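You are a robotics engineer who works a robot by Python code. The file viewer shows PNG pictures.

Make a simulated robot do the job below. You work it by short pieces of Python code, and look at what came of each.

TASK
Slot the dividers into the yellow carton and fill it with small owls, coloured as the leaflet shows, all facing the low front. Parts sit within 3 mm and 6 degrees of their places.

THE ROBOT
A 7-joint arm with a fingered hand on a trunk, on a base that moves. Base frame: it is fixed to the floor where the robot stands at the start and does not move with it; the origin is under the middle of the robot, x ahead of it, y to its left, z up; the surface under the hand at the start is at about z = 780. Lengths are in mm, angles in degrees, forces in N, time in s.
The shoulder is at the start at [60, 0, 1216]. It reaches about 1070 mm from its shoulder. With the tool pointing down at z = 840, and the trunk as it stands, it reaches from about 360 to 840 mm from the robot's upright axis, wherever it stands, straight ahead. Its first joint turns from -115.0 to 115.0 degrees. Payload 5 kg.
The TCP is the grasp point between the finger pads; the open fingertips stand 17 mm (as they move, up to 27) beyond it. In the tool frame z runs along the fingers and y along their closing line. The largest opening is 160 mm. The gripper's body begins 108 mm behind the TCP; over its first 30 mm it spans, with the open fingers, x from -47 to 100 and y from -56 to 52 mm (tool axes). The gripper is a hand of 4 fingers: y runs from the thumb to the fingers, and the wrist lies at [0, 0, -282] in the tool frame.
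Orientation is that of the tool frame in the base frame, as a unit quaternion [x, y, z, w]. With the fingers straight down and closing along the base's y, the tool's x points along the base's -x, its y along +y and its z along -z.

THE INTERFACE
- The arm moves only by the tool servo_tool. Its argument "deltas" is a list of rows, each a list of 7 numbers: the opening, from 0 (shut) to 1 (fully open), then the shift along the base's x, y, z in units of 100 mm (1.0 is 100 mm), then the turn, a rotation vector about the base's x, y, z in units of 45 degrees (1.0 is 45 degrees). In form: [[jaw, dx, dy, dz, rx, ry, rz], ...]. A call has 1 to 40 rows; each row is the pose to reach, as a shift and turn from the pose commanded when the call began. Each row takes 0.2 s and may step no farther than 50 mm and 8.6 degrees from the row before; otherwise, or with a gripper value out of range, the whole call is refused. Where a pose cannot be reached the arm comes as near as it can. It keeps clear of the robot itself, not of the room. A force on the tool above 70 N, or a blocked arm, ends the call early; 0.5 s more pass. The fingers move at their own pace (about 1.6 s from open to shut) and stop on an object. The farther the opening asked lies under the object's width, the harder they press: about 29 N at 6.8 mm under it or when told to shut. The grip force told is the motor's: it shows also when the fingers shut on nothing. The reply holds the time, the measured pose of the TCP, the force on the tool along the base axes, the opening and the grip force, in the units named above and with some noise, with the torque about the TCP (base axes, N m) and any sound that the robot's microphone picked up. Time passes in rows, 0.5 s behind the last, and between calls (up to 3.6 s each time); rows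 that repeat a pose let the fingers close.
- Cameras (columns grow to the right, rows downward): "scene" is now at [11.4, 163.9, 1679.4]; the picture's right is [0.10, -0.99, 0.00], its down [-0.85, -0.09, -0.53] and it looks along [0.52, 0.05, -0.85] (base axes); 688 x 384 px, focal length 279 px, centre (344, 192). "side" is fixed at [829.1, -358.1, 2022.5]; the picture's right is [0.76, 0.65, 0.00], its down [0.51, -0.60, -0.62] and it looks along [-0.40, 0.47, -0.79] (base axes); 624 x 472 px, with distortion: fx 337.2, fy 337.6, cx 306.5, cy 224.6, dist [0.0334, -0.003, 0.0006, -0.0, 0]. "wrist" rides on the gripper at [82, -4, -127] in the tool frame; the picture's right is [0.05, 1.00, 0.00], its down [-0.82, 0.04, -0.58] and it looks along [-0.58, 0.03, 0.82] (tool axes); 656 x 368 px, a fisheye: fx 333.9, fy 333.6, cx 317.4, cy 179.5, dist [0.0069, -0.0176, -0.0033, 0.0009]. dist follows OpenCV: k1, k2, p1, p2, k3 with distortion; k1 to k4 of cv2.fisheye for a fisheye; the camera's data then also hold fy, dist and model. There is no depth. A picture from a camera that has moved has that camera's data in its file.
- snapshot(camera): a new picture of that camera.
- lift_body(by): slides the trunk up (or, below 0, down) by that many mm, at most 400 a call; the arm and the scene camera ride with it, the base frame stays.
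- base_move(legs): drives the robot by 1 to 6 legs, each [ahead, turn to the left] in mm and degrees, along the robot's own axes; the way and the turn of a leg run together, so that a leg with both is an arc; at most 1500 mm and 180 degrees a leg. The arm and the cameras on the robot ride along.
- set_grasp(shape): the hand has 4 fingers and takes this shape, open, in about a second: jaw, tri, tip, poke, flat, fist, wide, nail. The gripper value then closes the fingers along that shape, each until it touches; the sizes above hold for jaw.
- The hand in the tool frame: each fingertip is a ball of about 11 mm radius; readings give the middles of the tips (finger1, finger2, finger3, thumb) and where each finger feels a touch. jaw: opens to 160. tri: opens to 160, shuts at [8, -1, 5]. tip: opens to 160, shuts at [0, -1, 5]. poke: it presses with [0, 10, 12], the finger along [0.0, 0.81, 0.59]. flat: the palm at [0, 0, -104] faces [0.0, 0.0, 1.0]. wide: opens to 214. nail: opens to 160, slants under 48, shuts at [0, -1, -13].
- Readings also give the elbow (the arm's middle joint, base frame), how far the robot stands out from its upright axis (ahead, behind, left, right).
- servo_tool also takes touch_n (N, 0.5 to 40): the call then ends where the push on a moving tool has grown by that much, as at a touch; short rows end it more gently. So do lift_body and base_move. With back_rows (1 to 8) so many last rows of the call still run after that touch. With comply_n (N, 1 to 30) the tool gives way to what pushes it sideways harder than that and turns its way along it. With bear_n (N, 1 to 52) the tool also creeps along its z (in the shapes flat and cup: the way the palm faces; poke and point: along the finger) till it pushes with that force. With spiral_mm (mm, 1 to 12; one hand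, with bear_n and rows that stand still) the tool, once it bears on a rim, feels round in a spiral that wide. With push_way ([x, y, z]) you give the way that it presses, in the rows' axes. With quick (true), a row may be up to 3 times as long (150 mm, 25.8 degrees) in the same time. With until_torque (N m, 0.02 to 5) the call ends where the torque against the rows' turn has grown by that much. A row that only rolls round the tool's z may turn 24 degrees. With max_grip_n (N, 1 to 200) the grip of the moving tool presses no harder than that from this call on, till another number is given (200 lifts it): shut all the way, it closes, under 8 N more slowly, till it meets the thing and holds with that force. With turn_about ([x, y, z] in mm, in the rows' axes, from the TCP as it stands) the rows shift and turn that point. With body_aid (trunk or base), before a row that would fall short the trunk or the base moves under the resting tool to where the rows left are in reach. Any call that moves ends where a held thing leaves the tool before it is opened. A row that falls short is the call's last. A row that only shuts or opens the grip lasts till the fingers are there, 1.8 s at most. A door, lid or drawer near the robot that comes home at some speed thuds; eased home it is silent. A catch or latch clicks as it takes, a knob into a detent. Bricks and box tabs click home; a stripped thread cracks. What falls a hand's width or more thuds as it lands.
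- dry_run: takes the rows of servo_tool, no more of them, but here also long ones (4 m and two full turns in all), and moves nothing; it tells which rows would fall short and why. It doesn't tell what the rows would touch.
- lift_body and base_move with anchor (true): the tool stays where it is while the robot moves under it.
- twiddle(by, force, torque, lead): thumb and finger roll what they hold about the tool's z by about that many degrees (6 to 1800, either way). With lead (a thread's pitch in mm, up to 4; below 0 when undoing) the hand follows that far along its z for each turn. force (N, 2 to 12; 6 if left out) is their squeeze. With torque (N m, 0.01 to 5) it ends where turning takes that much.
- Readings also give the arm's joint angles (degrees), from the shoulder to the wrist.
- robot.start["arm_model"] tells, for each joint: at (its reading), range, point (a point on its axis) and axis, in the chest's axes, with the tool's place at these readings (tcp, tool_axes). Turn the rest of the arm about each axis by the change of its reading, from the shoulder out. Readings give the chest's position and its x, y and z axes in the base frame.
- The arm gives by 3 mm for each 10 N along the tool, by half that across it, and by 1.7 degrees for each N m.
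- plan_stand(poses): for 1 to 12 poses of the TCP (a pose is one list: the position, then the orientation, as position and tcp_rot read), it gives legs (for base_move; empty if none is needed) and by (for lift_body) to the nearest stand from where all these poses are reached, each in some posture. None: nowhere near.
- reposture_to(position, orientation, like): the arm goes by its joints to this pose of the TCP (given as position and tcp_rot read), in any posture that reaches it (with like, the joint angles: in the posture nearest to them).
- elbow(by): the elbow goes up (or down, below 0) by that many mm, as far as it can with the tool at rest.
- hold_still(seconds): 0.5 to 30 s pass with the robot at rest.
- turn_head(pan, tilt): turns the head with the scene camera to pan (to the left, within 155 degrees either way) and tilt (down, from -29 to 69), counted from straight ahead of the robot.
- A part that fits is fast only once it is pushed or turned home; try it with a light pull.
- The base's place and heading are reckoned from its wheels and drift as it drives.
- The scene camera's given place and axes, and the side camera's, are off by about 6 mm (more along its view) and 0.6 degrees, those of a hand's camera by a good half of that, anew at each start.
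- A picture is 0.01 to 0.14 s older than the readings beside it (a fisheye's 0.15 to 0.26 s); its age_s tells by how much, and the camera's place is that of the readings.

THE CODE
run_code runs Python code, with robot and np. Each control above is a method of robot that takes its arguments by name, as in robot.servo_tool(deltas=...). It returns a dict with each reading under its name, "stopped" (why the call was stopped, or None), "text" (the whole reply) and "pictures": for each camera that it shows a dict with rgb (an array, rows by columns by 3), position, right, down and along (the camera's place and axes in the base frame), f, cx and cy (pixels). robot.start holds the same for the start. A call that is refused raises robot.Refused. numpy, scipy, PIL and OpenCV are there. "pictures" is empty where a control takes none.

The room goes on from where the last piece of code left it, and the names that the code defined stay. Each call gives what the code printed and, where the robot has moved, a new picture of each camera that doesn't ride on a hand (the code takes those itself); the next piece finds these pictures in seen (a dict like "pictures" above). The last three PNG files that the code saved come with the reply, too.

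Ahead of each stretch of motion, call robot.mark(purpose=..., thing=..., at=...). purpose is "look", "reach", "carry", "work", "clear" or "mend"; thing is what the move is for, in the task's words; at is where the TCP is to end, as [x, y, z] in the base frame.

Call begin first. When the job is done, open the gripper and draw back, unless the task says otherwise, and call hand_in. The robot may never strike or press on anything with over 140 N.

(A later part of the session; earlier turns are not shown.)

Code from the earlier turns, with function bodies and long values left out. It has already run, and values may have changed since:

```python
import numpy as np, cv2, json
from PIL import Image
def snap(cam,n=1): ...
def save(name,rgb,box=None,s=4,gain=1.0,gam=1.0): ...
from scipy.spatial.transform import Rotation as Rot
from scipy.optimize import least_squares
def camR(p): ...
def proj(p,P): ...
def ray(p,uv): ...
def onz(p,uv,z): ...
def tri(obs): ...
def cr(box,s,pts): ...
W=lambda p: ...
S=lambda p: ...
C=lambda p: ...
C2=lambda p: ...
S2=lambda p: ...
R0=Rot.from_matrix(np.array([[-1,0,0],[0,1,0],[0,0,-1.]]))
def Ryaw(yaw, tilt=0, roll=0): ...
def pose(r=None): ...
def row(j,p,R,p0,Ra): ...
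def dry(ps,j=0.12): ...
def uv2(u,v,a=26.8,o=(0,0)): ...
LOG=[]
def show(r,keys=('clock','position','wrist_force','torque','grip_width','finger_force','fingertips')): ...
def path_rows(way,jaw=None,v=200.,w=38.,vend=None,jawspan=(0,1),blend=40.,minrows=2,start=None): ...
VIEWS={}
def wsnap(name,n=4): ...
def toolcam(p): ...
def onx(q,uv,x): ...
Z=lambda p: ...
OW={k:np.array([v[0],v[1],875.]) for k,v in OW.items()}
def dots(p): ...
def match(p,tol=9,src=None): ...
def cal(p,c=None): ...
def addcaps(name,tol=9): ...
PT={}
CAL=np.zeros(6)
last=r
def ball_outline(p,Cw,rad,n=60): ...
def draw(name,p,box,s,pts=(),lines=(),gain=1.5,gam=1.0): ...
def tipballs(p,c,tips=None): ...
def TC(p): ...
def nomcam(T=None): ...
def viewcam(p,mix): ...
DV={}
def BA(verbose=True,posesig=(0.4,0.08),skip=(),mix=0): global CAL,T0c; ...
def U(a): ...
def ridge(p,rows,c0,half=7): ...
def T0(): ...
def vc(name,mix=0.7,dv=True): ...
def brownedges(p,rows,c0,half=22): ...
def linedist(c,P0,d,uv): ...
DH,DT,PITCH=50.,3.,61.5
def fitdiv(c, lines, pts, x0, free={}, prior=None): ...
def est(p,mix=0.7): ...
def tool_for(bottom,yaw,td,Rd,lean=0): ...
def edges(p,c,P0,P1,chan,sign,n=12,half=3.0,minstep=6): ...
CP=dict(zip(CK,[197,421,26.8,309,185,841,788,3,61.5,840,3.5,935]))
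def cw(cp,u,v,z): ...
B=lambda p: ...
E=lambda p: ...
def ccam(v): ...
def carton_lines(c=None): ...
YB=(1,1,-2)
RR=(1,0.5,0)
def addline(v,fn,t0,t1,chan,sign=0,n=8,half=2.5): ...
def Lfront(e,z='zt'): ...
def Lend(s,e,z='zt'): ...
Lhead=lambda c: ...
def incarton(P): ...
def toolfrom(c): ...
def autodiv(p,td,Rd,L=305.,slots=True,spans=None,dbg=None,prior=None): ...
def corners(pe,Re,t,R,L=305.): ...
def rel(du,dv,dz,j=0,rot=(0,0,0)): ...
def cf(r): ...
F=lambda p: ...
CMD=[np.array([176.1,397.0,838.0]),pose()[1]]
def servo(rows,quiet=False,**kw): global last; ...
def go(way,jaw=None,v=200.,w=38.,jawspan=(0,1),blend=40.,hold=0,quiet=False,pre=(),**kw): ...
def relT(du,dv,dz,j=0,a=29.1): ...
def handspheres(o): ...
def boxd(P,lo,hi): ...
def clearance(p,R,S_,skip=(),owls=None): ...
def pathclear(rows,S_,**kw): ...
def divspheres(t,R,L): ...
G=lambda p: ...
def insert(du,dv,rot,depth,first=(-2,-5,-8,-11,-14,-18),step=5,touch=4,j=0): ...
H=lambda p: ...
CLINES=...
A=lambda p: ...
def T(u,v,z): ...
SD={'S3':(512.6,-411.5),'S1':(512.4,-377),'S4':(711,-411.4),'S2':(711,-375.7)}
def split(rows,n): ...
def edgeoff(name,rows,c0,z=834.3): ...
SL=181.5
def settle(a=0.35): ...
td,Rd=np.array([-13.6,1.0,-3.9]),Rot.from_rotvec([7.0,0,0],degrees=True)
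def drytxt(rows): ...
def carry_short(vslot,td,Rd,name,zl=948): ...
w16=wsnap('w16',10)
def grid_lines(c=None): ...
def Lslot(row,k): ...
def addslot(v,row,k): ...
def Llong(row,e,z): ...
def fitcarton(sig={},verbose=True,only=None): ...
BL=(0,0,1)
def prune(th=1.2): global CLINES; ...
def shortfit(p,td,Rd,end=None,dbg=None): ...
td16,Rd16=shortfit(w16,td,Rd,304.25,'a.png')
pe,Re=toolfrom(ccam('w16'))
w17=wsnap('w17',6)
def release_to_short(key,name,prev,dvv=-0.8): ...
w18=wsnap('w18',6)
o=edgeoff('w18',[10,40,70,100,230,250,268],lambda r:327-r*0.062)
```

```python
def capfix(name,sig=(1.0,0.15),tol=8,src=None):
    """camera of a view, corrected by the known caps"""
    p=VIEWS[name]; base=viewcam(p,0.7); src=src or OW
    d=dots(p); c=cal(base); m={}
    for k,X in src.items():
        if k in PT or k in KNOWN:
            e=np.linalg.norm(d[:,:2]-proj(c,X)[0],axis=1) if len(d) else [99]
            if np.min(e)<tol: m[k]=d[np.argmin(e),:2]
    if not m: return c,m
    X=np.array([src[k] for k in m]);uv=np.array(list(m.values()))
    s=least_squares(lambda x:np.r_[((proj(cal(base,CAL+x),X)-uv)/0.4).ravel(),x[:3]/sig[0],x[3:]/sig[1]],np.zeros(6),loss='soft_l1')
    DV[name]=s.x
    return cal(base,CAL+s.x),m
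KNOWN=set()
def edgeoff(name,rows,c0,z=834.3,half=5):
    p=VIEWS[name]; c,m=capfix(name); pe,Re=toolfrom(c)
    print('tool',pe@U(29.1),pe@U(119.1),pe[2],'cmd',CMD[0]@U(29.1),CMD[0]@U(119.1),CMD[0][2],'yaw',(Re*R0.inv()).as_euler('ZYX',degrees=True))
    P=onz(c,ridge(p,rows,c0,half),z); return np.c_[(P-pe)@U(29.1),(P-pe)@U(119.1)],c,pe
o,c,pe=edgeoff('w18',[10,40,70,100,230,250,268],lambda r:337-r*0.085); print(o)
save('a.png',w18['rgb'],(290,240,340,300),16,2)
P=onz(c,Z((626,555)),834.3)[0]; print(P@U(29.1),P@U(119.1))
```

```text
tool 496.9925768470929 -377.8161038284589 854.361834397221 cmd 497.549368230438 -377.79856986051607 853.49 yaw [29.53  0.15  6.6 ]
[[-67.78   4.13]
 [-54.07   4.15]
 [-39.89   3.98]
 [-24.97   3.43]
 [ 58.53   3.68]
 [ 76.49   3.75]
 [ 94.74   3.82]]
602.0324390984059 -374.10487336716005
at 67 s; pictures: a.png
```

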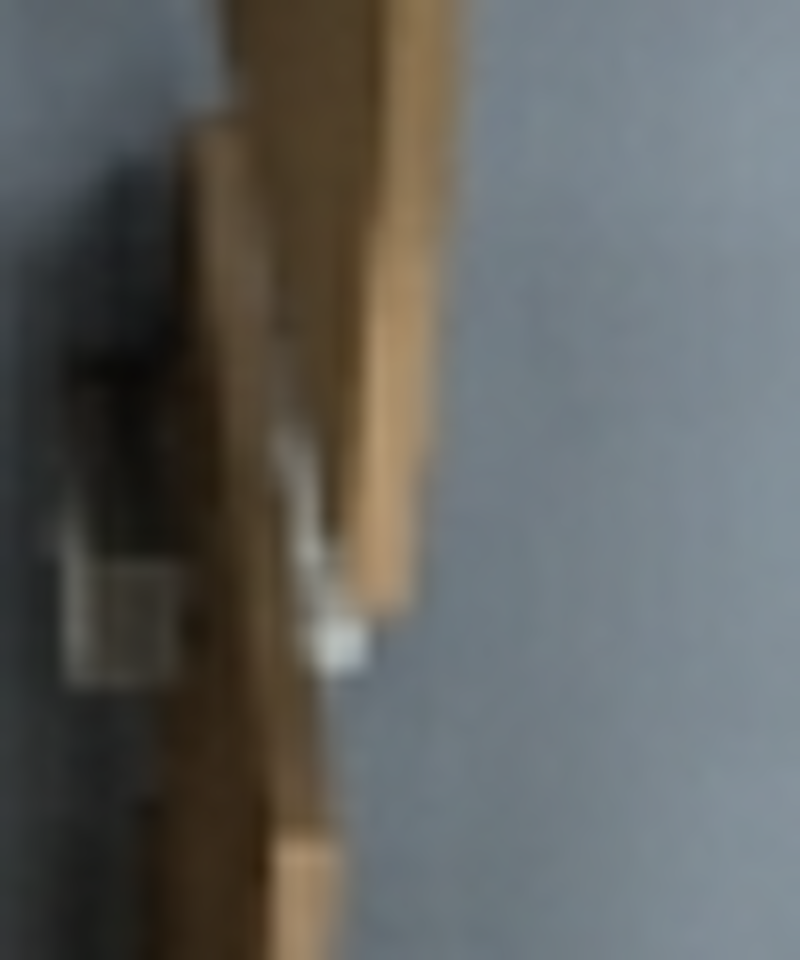

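```python
def grip_short(du,dv,dz,dyaw=0):
    j=8/160;j2=5/160
    rows=[relT(du*f,dv*f,z,jj) for f,z,jj in [(0.7,-4,j),(1,-9,j),(1,-14,j2),(1,-18,j2),(1,dz+0.8,j2),(1,dz,j2)]]
    for r_ in rows: r_[6]=dyaw/45
    r=servo(rows,touch_n=5)
    assert not r['stopped']
    r=servo([[0]*7]*3); return r
r=grip_short(1.0,2.4,-23.0,-0.3); settle()
w19=wsnap('w19',4)
c,m=capfix('w19'); pe,Re=toolfrom(c); print(pe@U(29.1),pe[2],m.keys())
td,Rd=np.array([-(512.4-pe@U(29.1)),1.0,-(834.3-pe[2])]),Rot.from_rotvec([6.8,0,0],degrees=True); print(td)
assert last['finger_force']>20
r=carry_short(0.5*CP['P']+0.6,td,Rd,'second short divider')
w20=wsnap('w20',10); save('a.png',w20['rgb'],None,2,1.3)
td20,Rd20=shortfit(w20,td,Rd,None,'b.png')
```

```text
stopped: None | ypr [29.01, 0.31, 6.59] | {'clock': 68.9, 'position': [618.7, -86.6, 830.7], 'wrist_force': [-0.5, 0.2, 2.5], 'torque': [0.01, -0.01, 0.0], 'grip_width': 6.8, 'finger_force': 9.6, 'fingertips': [[29.9, 11.4, 5.8], [0.4, 11.5, 5.4], [-29.2, 12.3, 5.4], [0.5, -10.6, 2.0]]}
    ['touch: [[29.7, 1.9, 3.8], [-0.4, 2.1, 4.0], [-29.3, 1.7, 3.4], [-0.1, -1.1, 3.8]]']
   read-cmd [ 0.51 -1.05  0.21] [-0.06  0.25  0.03]
stopped: None | ypr [29.01, 0.31, 6.59] | {'clock': 69.7, 'position': [618.7, -86.6, 830.4], 'wrist_force': [0.5, -0.9, 1.7], 'torque': [-0.03, -0.02, -0.02], 'grip_width': 6.1, 'finger_force': 28.9, 'fingertips': [[29.7, 10.2, 4.6], [-0.2, 10.5, 5.6], [-30.4, 11.0, 3.8], [0.5, -9.9, 1.0]]}
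    ['touch: [[29.6, 2.0, 4.0], [-0.7, 1.3, 4.0], [-30.1, 1.7, 2.4], [0.2, -1.0, 3.3]]']
   read-cmd [ 0.51 -1.05 -0.09] [-0.06  0.25  0.03]
499.16413999555135 831.3115472640757 dict_keys(['r1c1', 'r2c0', 'r2c1'])
[-13.24   1.    -2.99]
22 {'header': (64.8, 22.0), 'walls': (59.3, 22.0), 'leaflet': (90.2, 22.0), 'owl': (55.2, 9.7)} {'header': (1.9, 22.0), 'walls': (8.8, 22.0), 'leaflet': (59.7, 22.0), 'owl': (23.3, 11.7)}
stopped: None | ypr [26.75, -0.17, 6.68] | {'clock': 74.8, 'position': [168.4, 442.1, 901.7], 'wrist_force': [0.0, 0.8, 0.5], 'torque': [-0.02, -0.01, 0.0], 'grip_width': 5.7, 'finger_force': 28.6, 'fingertips': [[29.7, 10.2, 4.6], [-0.2, 10.5, 5.6], [-29.5, 9.4, 3.5], [0.5, -9.9, 1.0]]}
    ['touch: [[30.2, 3.3, 4.6], [0.3, 2.4, 3.2], [-30.7, 2.4, 3.4], [-0.1, -1.9, 3.0]]']
   read-cmd [-1.86 -0.54  1.79] [-0.03 -0.21  0.15]
short fit [-13.24   1.95  -2.87  10.1   -0.1    0.32] 20 20 20 med 0.35 end row [313.95 303.21]
at 75 s; pictures: scene, side, a.png, b.png
```

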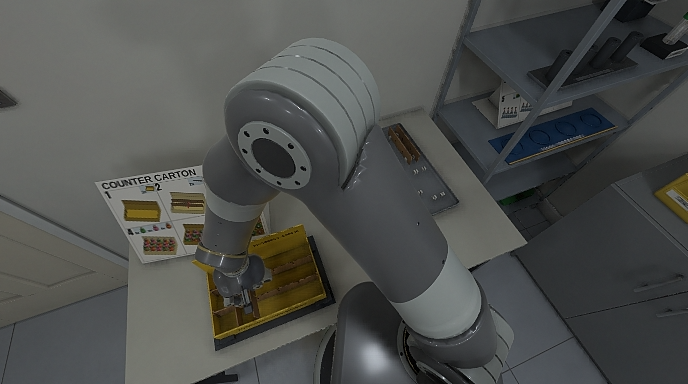

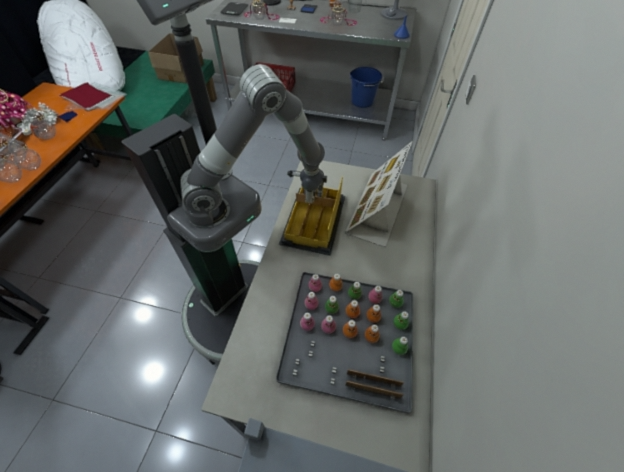

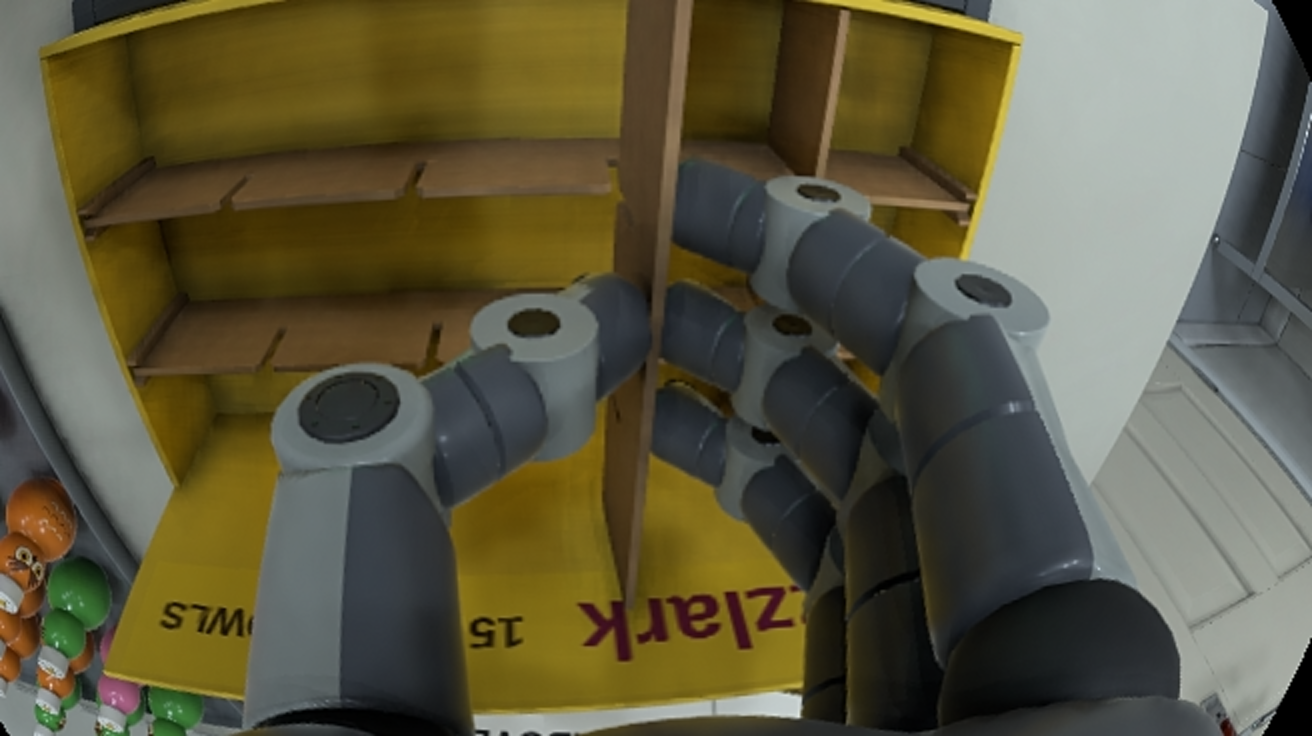

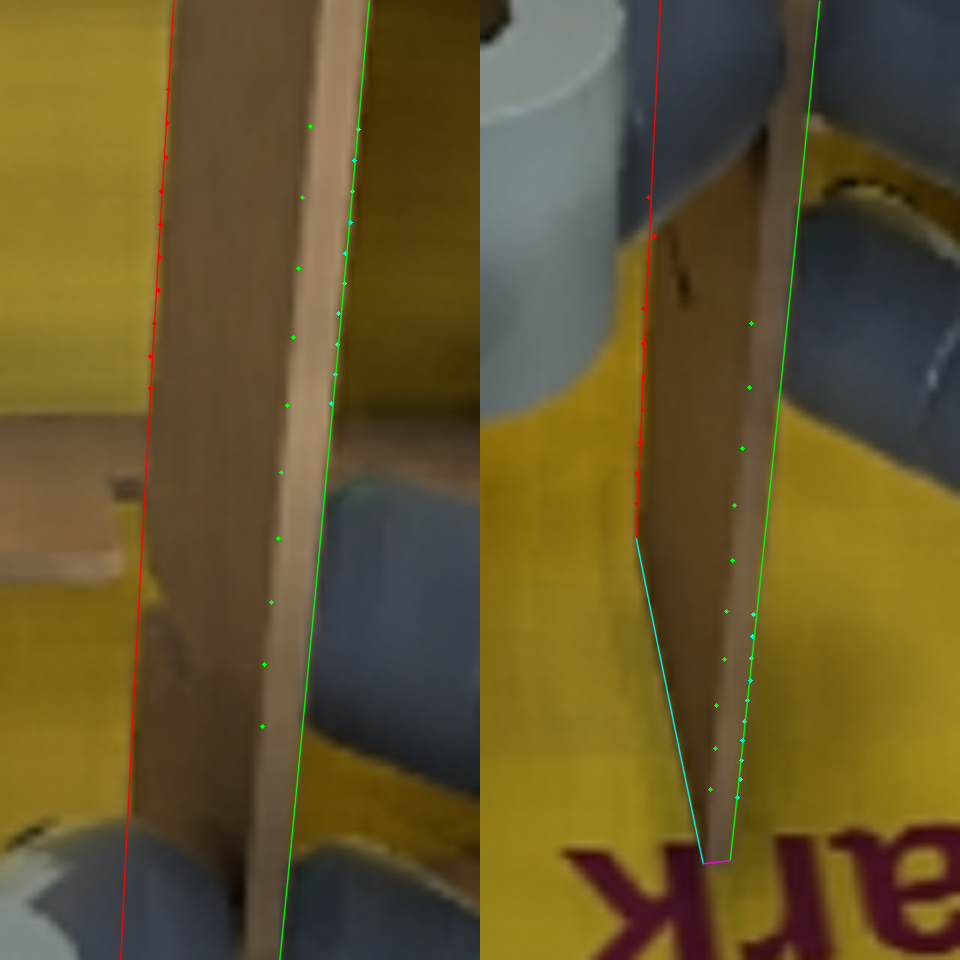

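```python
def cartonview(v,slots,extra=True):
    e=[addslot(v,row,k) for row,k in slots]
    fitcarton({'w7':(1.2,0.15),v:(1.0,0.15)},False,v)
    c=ccam(v)
    def vis(fn,t0,t1,chan,n=8,half=2.5):
        return addline(v,fn,t0,t1,chan,0,n,half)
    for fn,t0,t1,ch in extra: e.append(vis(fn,t0,t1,ch))
    prune(); fitcarton({'w7':(1.2,0.15),v:(1.0,0.15)},True,v)
    return [x for x in e if len(x)]
CLINES=[l for i,l in enumerate(CLINES) if not(l[0]=='w16' and abs(l[1](CP)[0][2]-CP['zf'])<0.1)]
e=cartonview('w20',[('f',-0.5),('f',-1.5),('b',-0.5),('b',-1.5)],[(Lend(1,1),0.03,0.4,YB),(Lend(-1,1),0.05,0.9,YB),(Lfront(0),0.03,0.22,RR),(Lfront(0),0.85,0.98,RR),(Llong('f',1.5,50),0.1,0.55,BL),(Llong('b',1.5,50),0.05,0.22,BL),(Lhead,0.03,0.25,YB),(Lhead,0.5,0.8,YB)])
draw('a.png',w20,(0,0,540,368),2.6,pts=e,lines=[proj(ccam('w20'),l) for l in carton_lines()+grid_lines()],gain=1.5)
def short_corr(v,t,R,k):
    pe,Re=toolfrom(ccam(v)); print(corners(pe,Re,t,R,SL)); print('tool',incarton(pe),'cmd',incarton(CMD[0]),'read',incarton(pose()[0]))
    vs=k*CP['P']+(CP['of']+CP['ob'])/2; yaw=CP['yaw']+0.5*np.degrees((CP['ob']-CP['of'])/CP['P'])
    zb=incarton(pe+Re.apply(t+R.apply([0,0,DH])))[0,2]
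    pt,Rt=tool_for(cw(CP,0,vs,zb),yaw,t,R)
    d=incarton(pt)[0]-incarton(pe)[0]; w=(Rt*Re.inv()).as_rotvec(degrees=True); w=np.array([w@U(CP['yaw']),w@U(CP['yaw']+90),w[2]])
    print('shift',d,'turn',w,'bottom z',zb); return d,w,zb
d,w_,zb=short_corr('w20',td20,Rd20,0.5)
```

```text
cost 70.4 {'cx': (197.9, 0.37), 'cy': (421.51, 0.42), 'yaw': (26.67, 0.07), 'Li': (308.0, 0.95), 'Di': (183.22, 0.55), 'zt': (843.68, 0.52), 'zf': (792.67, 0.63), 'tw': (3.76, 0.09), 'P': (61.78, 0.18), 'zg': (843.42, 0.54), 'go': (4.61, 0.13), 'zh': (937.8, 0.52), 'of': (0.79, 0.36), 'ob': (1.03, 0.34), 'uf': (-0.01, 0.19), 'ub': (-0.19, 0.21)}
w20 [ 0.33 -0.12 -0.04 -0.01  0.02  0.05]
cost 81.2 {'cx': (197.83, 0.37), 'cy': (421.63, 0.42), 'yaw': (26.64, 0.06), 'Li': (307.44, 0.86), 'Di': (183.09, 0.56), 'zt': (843.65, 0.52), 'zf': (792.66, 0.63), 'tw': (3.77, 0.09), 'P': (61.89, 0.2), 'zg': (843.4, 0.54), 'go': (4.65, 0.13), 'zh': (937.79, 0.46), 'of': (0.1, 0.18), 'ob': (0.4, 0.16), 'uf': (0.04, 0.17), 'ub': (-0.12, 0.19)}
w20 [-0.26 -0.92 -0.18 -0.12  0.04 -0.05]
[(0.5, 0.8, 3), (0.3, 0.6, 2), (0.6, 0.4, 3), (-0.3, 0.5, 3), (-0.5, 0.1, 8), (-0.2, 0.4, 8), (0.1, 0.1, 8), (0.2, 0.2, 8), (-0.1, 0.6, 8), (0.2, 0.7, 6), (0.2, 0.1, 6), (-0.4, 0.2, 8)]
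[[-95.13  30.7  853.66]
 [ 86.37  30.11 854.89]
 [-95.46  33.67 903.57]
 [ 86.04  33.08 904.8 ]]
tool [[-17.92  31.74 901.04]] cmd [[-15.22  31.14 899.91]] read [[-17.13  31.49 901.7 ]]
shift [ 4.7  -2.07  0.08] turn [3.4  0.39 0.34] bottom z 854.2734917572413
at 75 s; pictures: a.png
```

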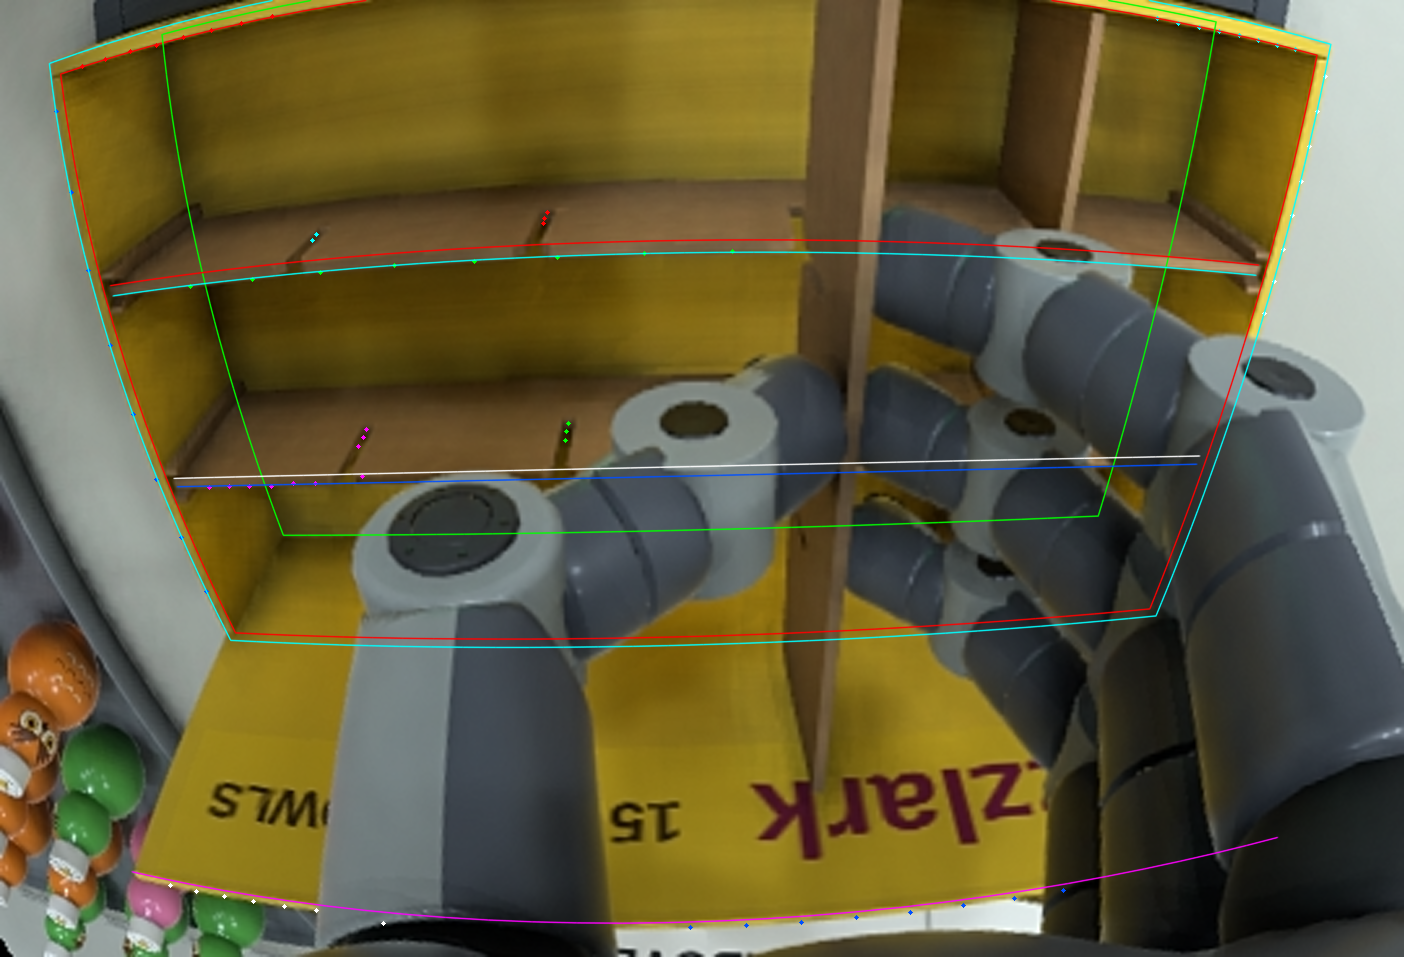

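```python
r=insert(4.3,-2.0,(3.4,0.3,0.3),62.5,first=(-1.5,-4,-7,-10,-13,-17))
w21=wsnap('w21',6); save('a.png',w21['rgb'],None,2,1.3)
```

```text
stopped: stopped in row 9: the force on the tool changed by as much as was asked; the commanded pose now lies on the row's line, as far along as the tool got | ypr [26.87, 0.55, 10.04] | {'clock': 77.2, 'position': [175.3, 443.8, 875.7], 'wrist_force': [-2.5, -2.1, -0.4], 'torque': [-0.08, 0.12, 0.02], 'grip_width': 5.7, 'finger_force': 29.1, 'fingertips': [[30.3, 8.7, 4.7], [-0.2, 10.5, 5.6], [-29.5, 9.4, 3.5], [0.5, -9.9, 1.0]]}
    ['touch: [[30.0, 2.9, 3.6], [-0.5, 1.8, 4.9], [-30.2, 2.4, 2.3], [-0.3, -1.1, 3.5]]']
   read-cmd [ 0.3   1.01 -0.03] [-0.26  0.16 -0.05]
  carton frame: tcp [-10.2   29.92 875.7 ] F [-3.18 -0.76 -0.4 ] T [-0.02  0.14  0.02]
at 77 s; pictures: scene, side, a.png
```

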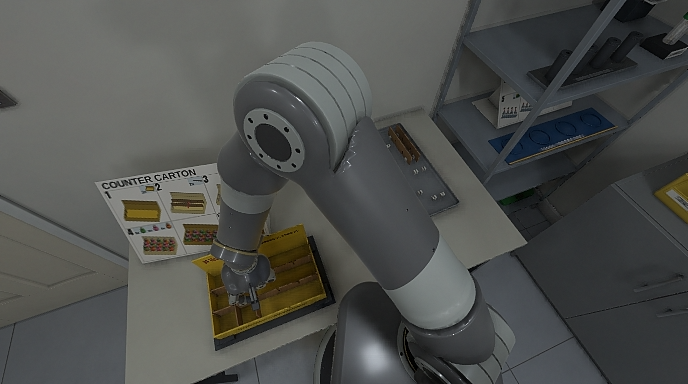

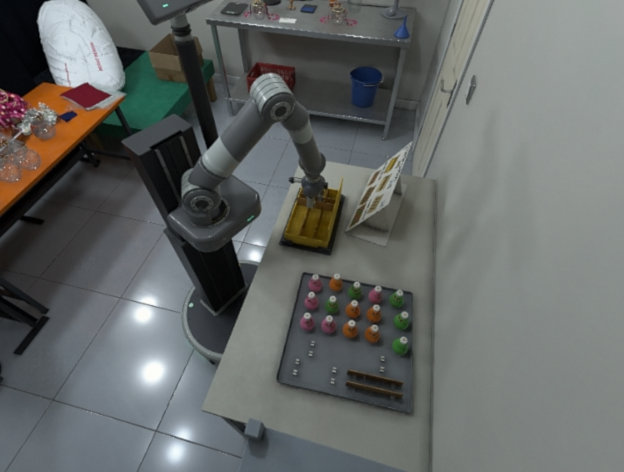

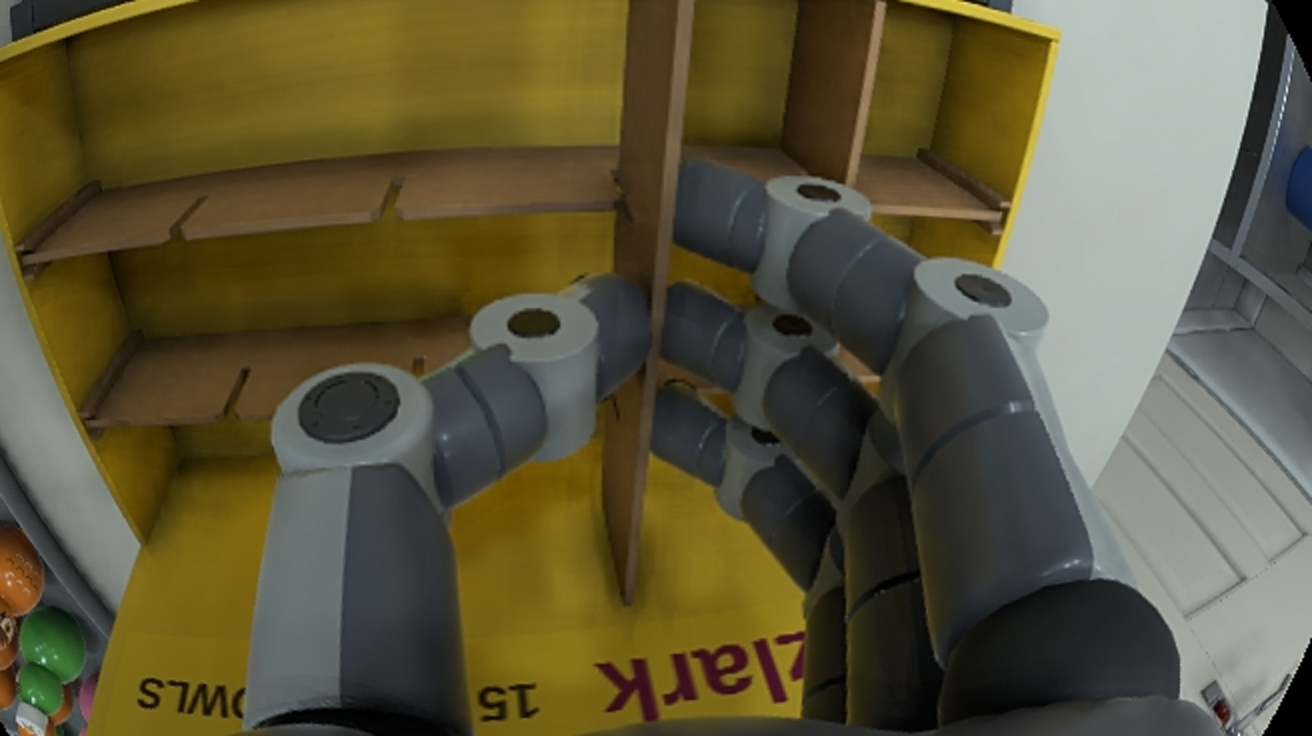

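```python
r=insert(-2.3,-0.2,(0,-0.2,0),37.5,first=(-1,-4,-9),touch=5)
w22=wsnap('w22',6); save('a.png',w22['rgb'],None,2,1.3)
```

```text
stopped: stopped in row 10: the force on the tool changed by as much as was asked; the commanded pose now lies on the row's line, as far along as the tool got | ypr [26.98, 0.24, 10.33] | {'clock': 79.8, 'position': [172.5, 442.9, 838.5], 'wrist_force': [-0.3, -0.8, 1.0], 'torque': [-0.03, 0.1, 0.02], 'grip_width': 5.8, 'finger_force': 28.7, 'fingertips': [[30.1, 10.4, 4.7], [-0.2, 10.5, 5.6], [-29.5, 9.4, 3.5], [0.5, -9.9, 1.0]]}
    ['touch: [[29.9, 2.2, 3.9], [0.1, 1.3, 3.6], [-30.1, 1.8, 2.0], [-0.4, -0.6, 2.9]]']
   read-cmd [-0.54  1.32 -0.  ] [0.05 0.19 0.06]
  carton frame: tcp [-13.1   30.37 838.5 ] F [-0.63 -0.58  1.  ] T [0.02 0.1  0.02]
at 80 s; pictures: scene, side, a.png
```

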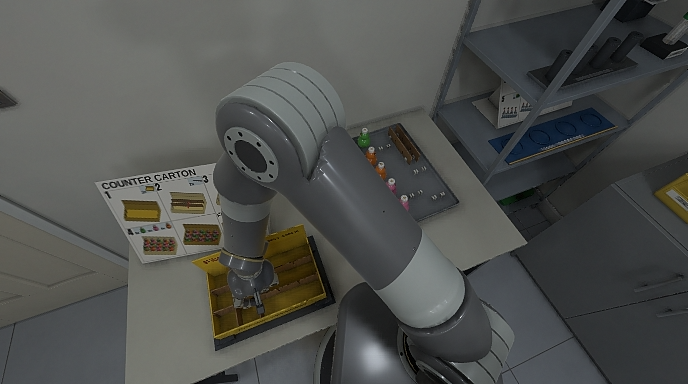

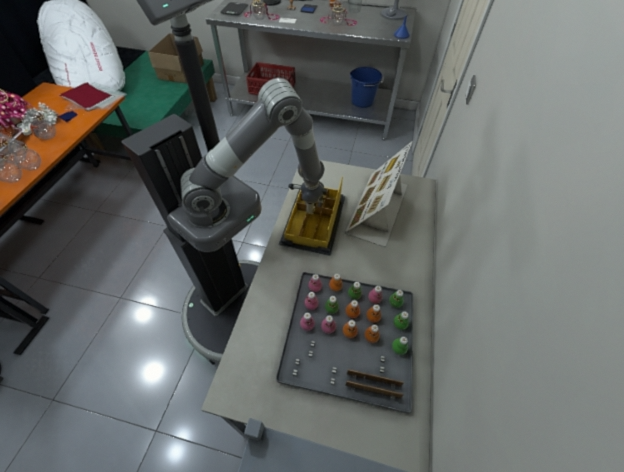

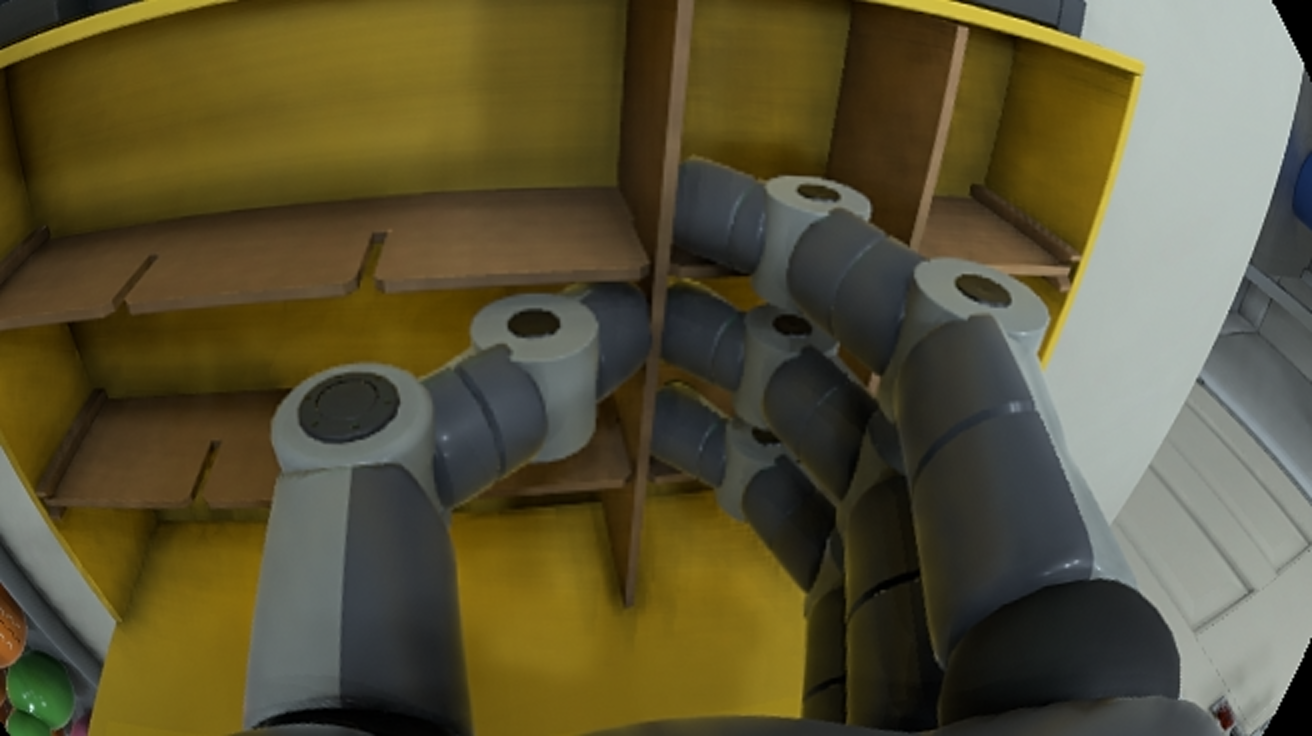

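```python
settle(0.4)
r=release_to_short('S4','third short divider','second short divider')
w23=wsnap('w23',6); save('a.png',w23['rgb'],None,2,1.5)
o,c,pe=edgeoff('w23',[10,40,70,100,230,250,268],lambda r:329-r*0.065,half=8); print(o)
```

```text
23 {'header': (51.0, 7.7), 'walls': (44.7, 0.0), 'leaflet': (87.7, 4.0), 'owl': (31.8, 14.3)}
stopped: None | ypr [29.24, -0.12, 6.37] | {'clock': 87.1, 'position': [810.8, -20.4, 853.9], 'wrist_force': [-0.2, 0.1, -0.4], 'torque': [0.01, 0.02, 0.01], 'grip_width': 6.1, 'finger_force': 0.1, 'fingertips': [[29.8, 10.0, 5.0], [0.2, 10.2, 3.7], [-29.8, 9.9, 3.5], [-0.8, -8.1, 0.0]]}
    ['touch: [[30.4, 2.8, 3.1], [-0.4, 3.4, 3.0], [-30.4, 3.5, 3.1], [-0.4, 0.4, 2.0]]']
   read-cmd [1.31 0.79 0.9 ] [-0.06 -0.17  0.13]
tool 698.2829438018088 -412.09366955985286 853.8090374214796 cmd 696.9999999999999 -412.1999999999999 853.0000000000001 yaw [29.28 -0.12  6.31]
[[-67.58   1.26]
 [-54.01   1.83]
 [-39.93   1.96]
 [-25.1    2.14]
 [ 58.35   3.11]
 [ 76.45   4.4 ]
 [ 94.82   4.74]]
at 87 s; pictures: scene, side, a.png
```

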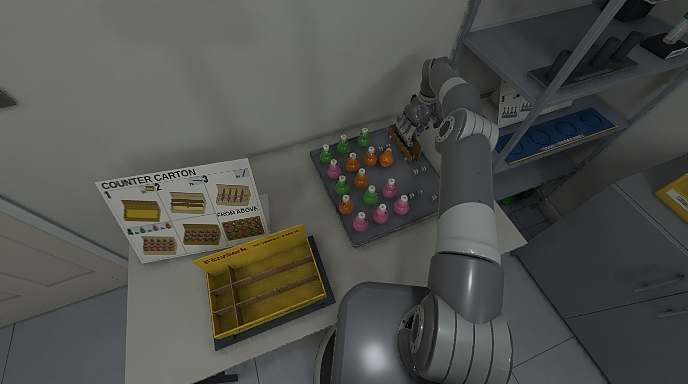

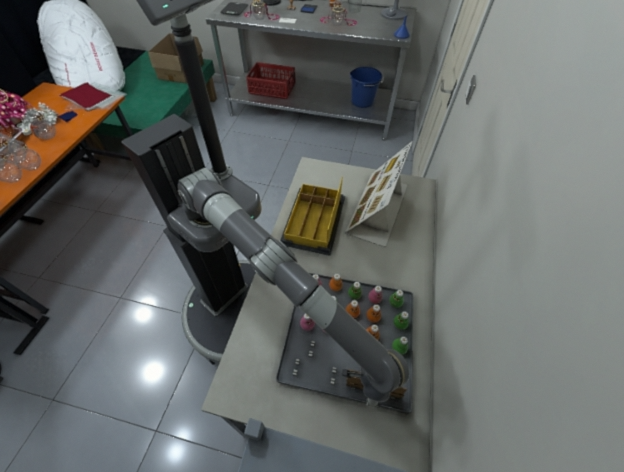

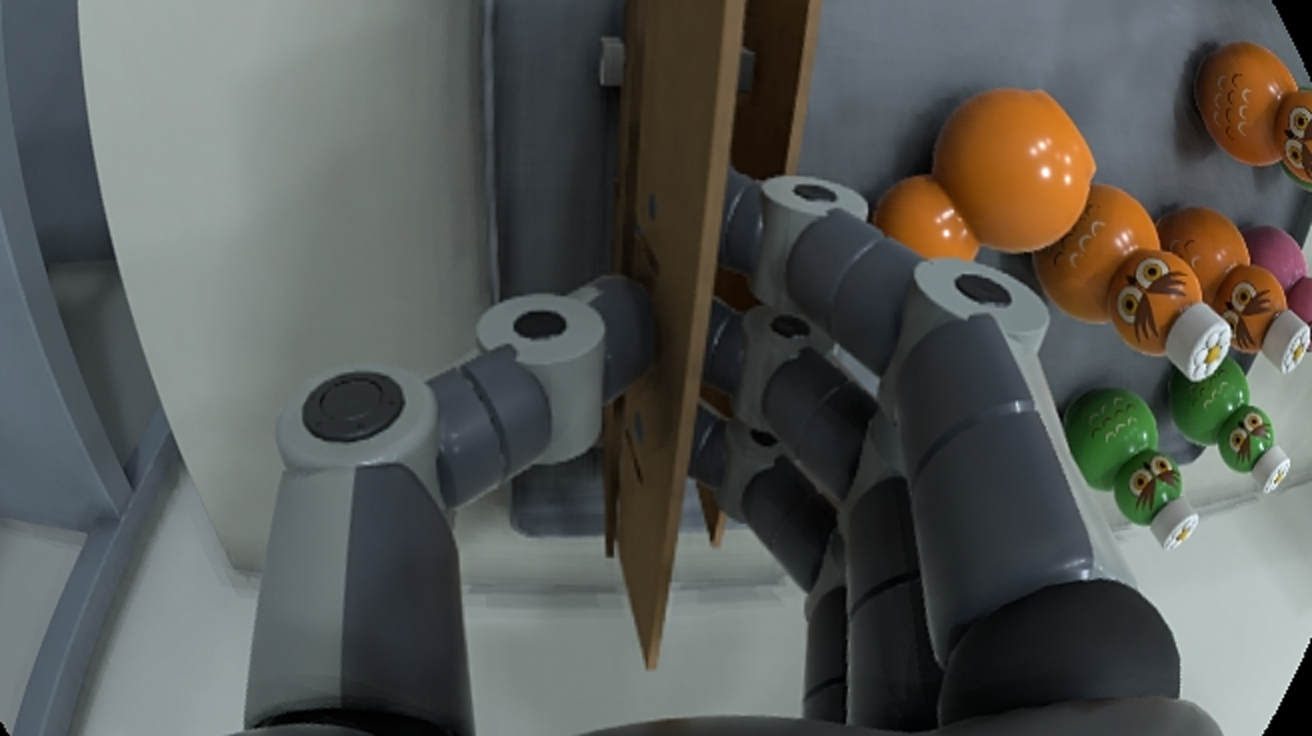

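```python
print(LOG[-2]); print(LOG[-1])
sc=snap('scene',6); sd=snap('side',6)
save('a.png',sc['rgb'],(305,105,445,245),9,1.7)
save('b.png',sd['rgb'],(280,265,420,415),8,1.4)
save('c.png',sc['rgb'],(195,225,340,350),8,1.6)
```

```text
clock: 81.3
position: [175.0, 442.6, 876.4]
tcp_rot: [-0.232, 0.968, 0.089, -0.021]
wrist_force: [-0.4, -0.2, 0.4]
torque: [0.03, 0.04, 0.03]
grip_width: 8.5
finger_force: 0.1
shape: jaw
fingertips: [[29.8, 11.8, 4.6], [-0.3, 11.1, 5.0], [-29.8, 10.9, 4.8], [-0.1, -11.7, 2.4]]
touch: [[29.9, 2.0, 3.3], [-0.3, 2.1, 2.4], [-29.9, 1.8, 2.8], [0.4, -0.9, 3.5]]
joint angles: [-54.4, 36.4, 18.4, 126.0, -18.6, 14.3, -37.3]
elbow: [201.7, 219.3, 1506.7]
joints allow a turn about the tool's z of: [280.0, -170.0]
trunk travel left (down, up): [-825.0, 165.0]
robot x, y, heading: [-2.2, 1.6, 0.1]
stands out: [302.0, 302.0, 513.0, 345.0]
chest position: [0.4, 0.3, 1216.5]
chest axes: [[1.0, 0.0, 0.0], [0.0, 1.0, -0.0002], [0.0, 0.0002, 1.0]]
head pan, tilt: [5.8, 58.3]
clock: 87.1
position: [810.8, -20.4, 853.9]
tcp_rot: [-0.252, 0.966, 0.054, -0.013]
wrist_force: [-0.2, 0.1, -0.4]
mean force: [0.1, -0.26, 1.54]
torque: [0.01, 0.02, 0.01]
grip_width: 6.1
finger_force: 0.1
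shape: jaw
fingertips: [[29.8, 10.0, 5.0], [0.2, 10.2, 3.7], [-29.8, 9.9, 3.5], [-0.8, -8.1, 0.0]]
touch: [[30.4, 2.8, 3.1], [-0.4, 3.4, 3.0], [-30.4, 3.5, 3.1], [-0.4, 0.4, 2.0]]
joint angles: [9.4, 80.7, 20.9, 32.6, -40.9, 85.1, -143.4]
elbow: [446.4, -46.8, 1243.5]
joints allow a turn about the tool's z of: [330.0, -30.0]
trunk travel left (down, up): [-825.0, 165.0]
robot x, y, heading: [-2.2, 1.6, 0.1]
stands out: [887.0, 302.0, 345.0, 345.0]
chest position: [-0.8, 1.1, 1215.6]
chest axes: [[1.0, 0.0, -0.0001], [0.0, 1.0, 0.0], [0.0001, 0.0, 1.0]]
head pan, tilt: [5.8, 58.3]
at 89 s; pictures: a.png, b.png, c.png
```

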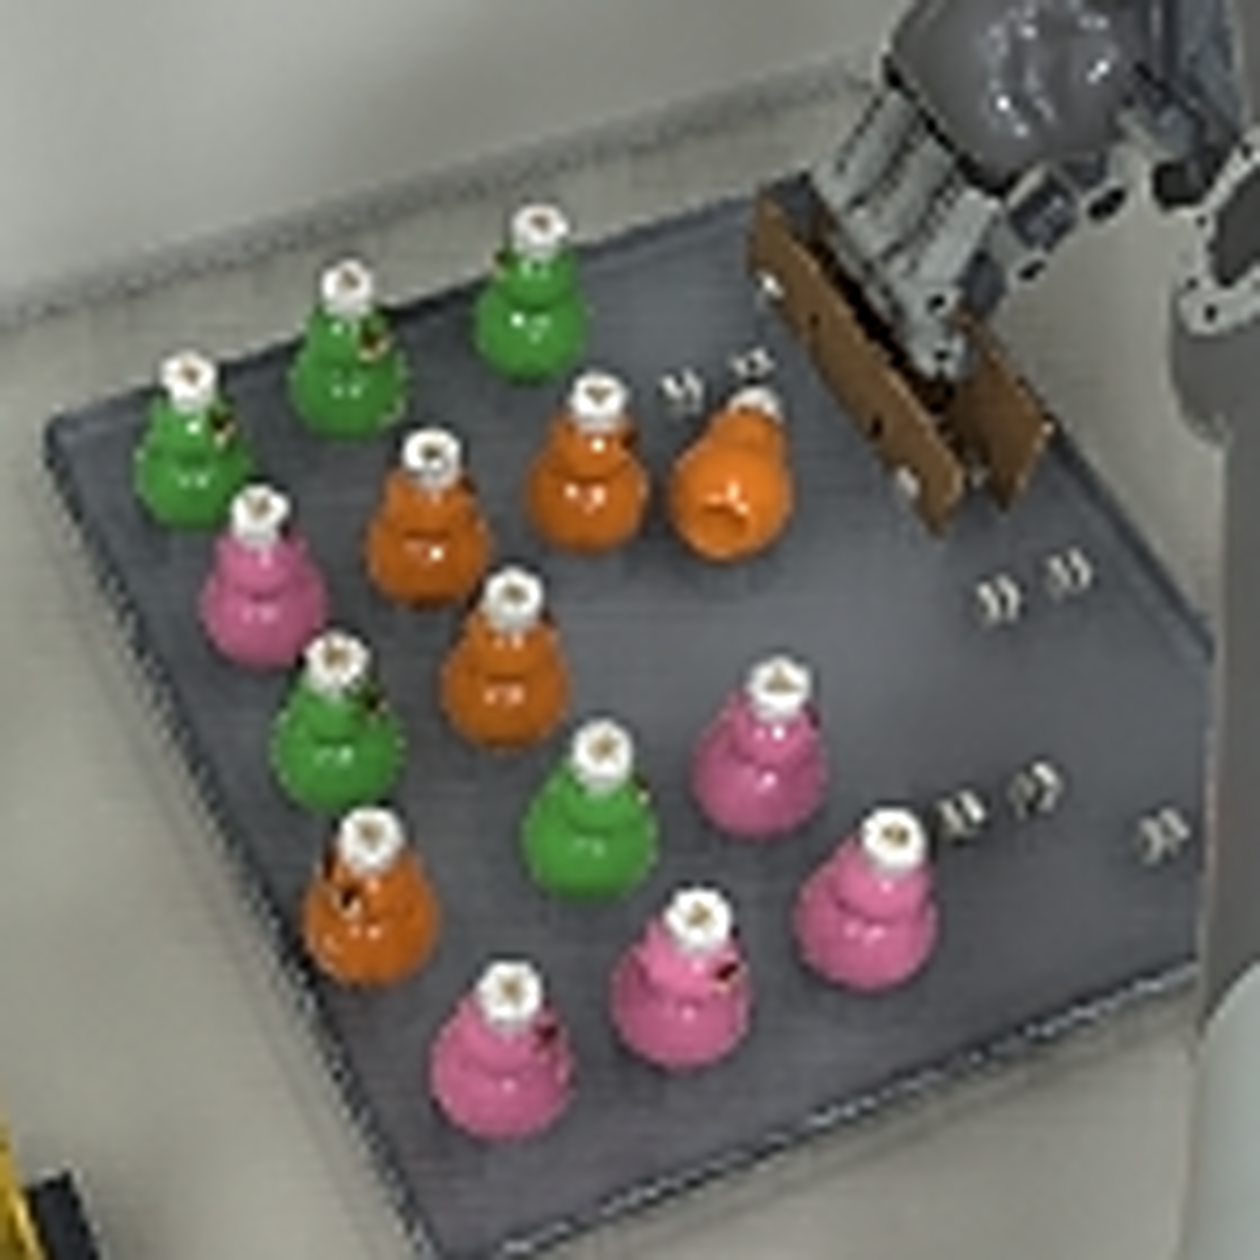

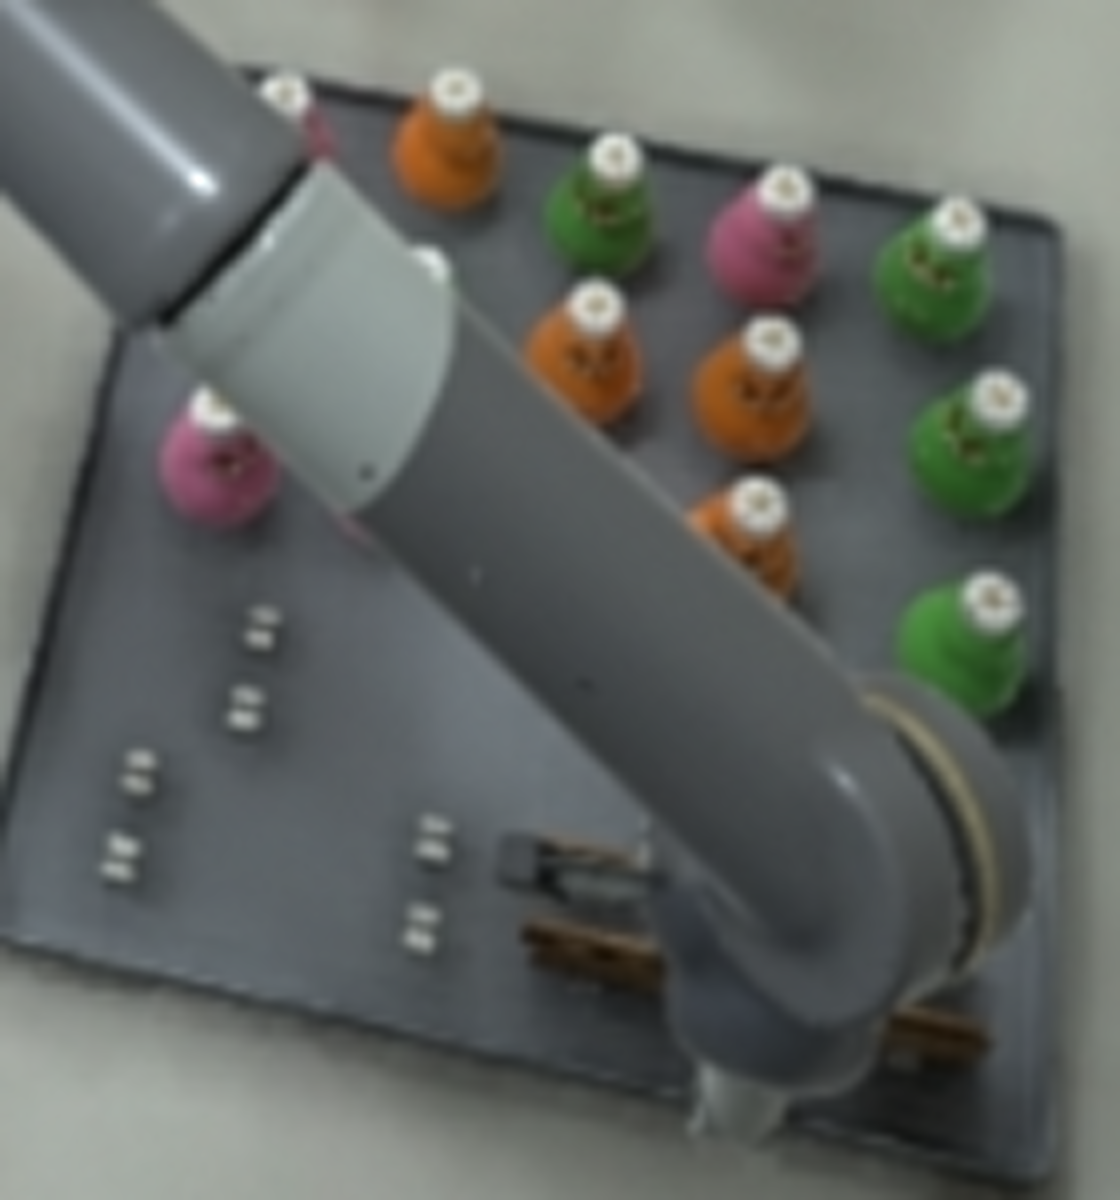

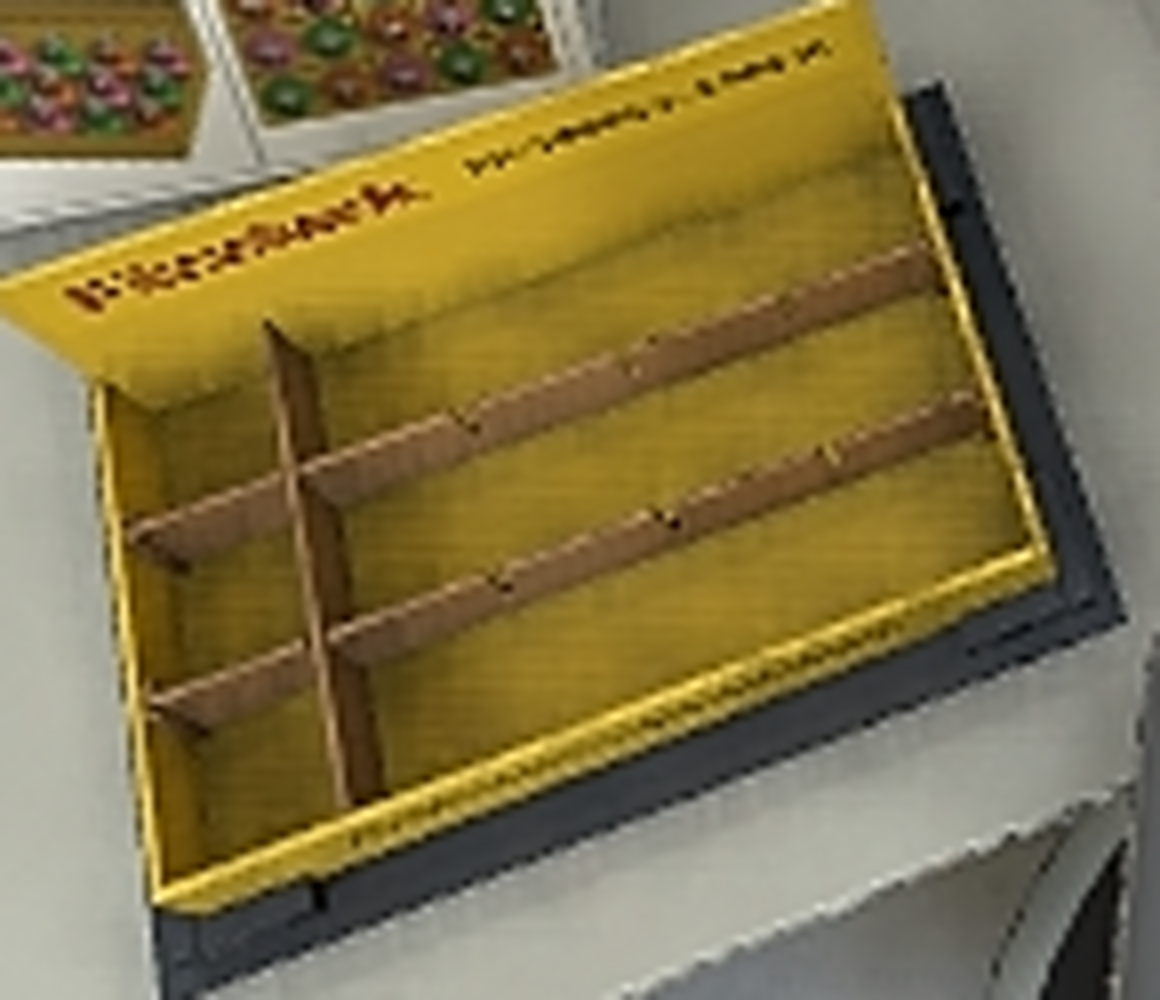

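```python
w24=wsnap('w24',8); print(w24['position'],w23['position'])
save('a.png',w24['rgb'],None,2,1.5)
save('b.png',w24['rgb'],(270,0,430,350),3.5,2.0)
print(np.abs(w24['rgb']-w23['rgb']).mean())
```

```text
[748.4 -76.5 980.2] [748.4 -76.6 980.1]
4.4683857
at 89 s; pictures: a.png, b.png
```

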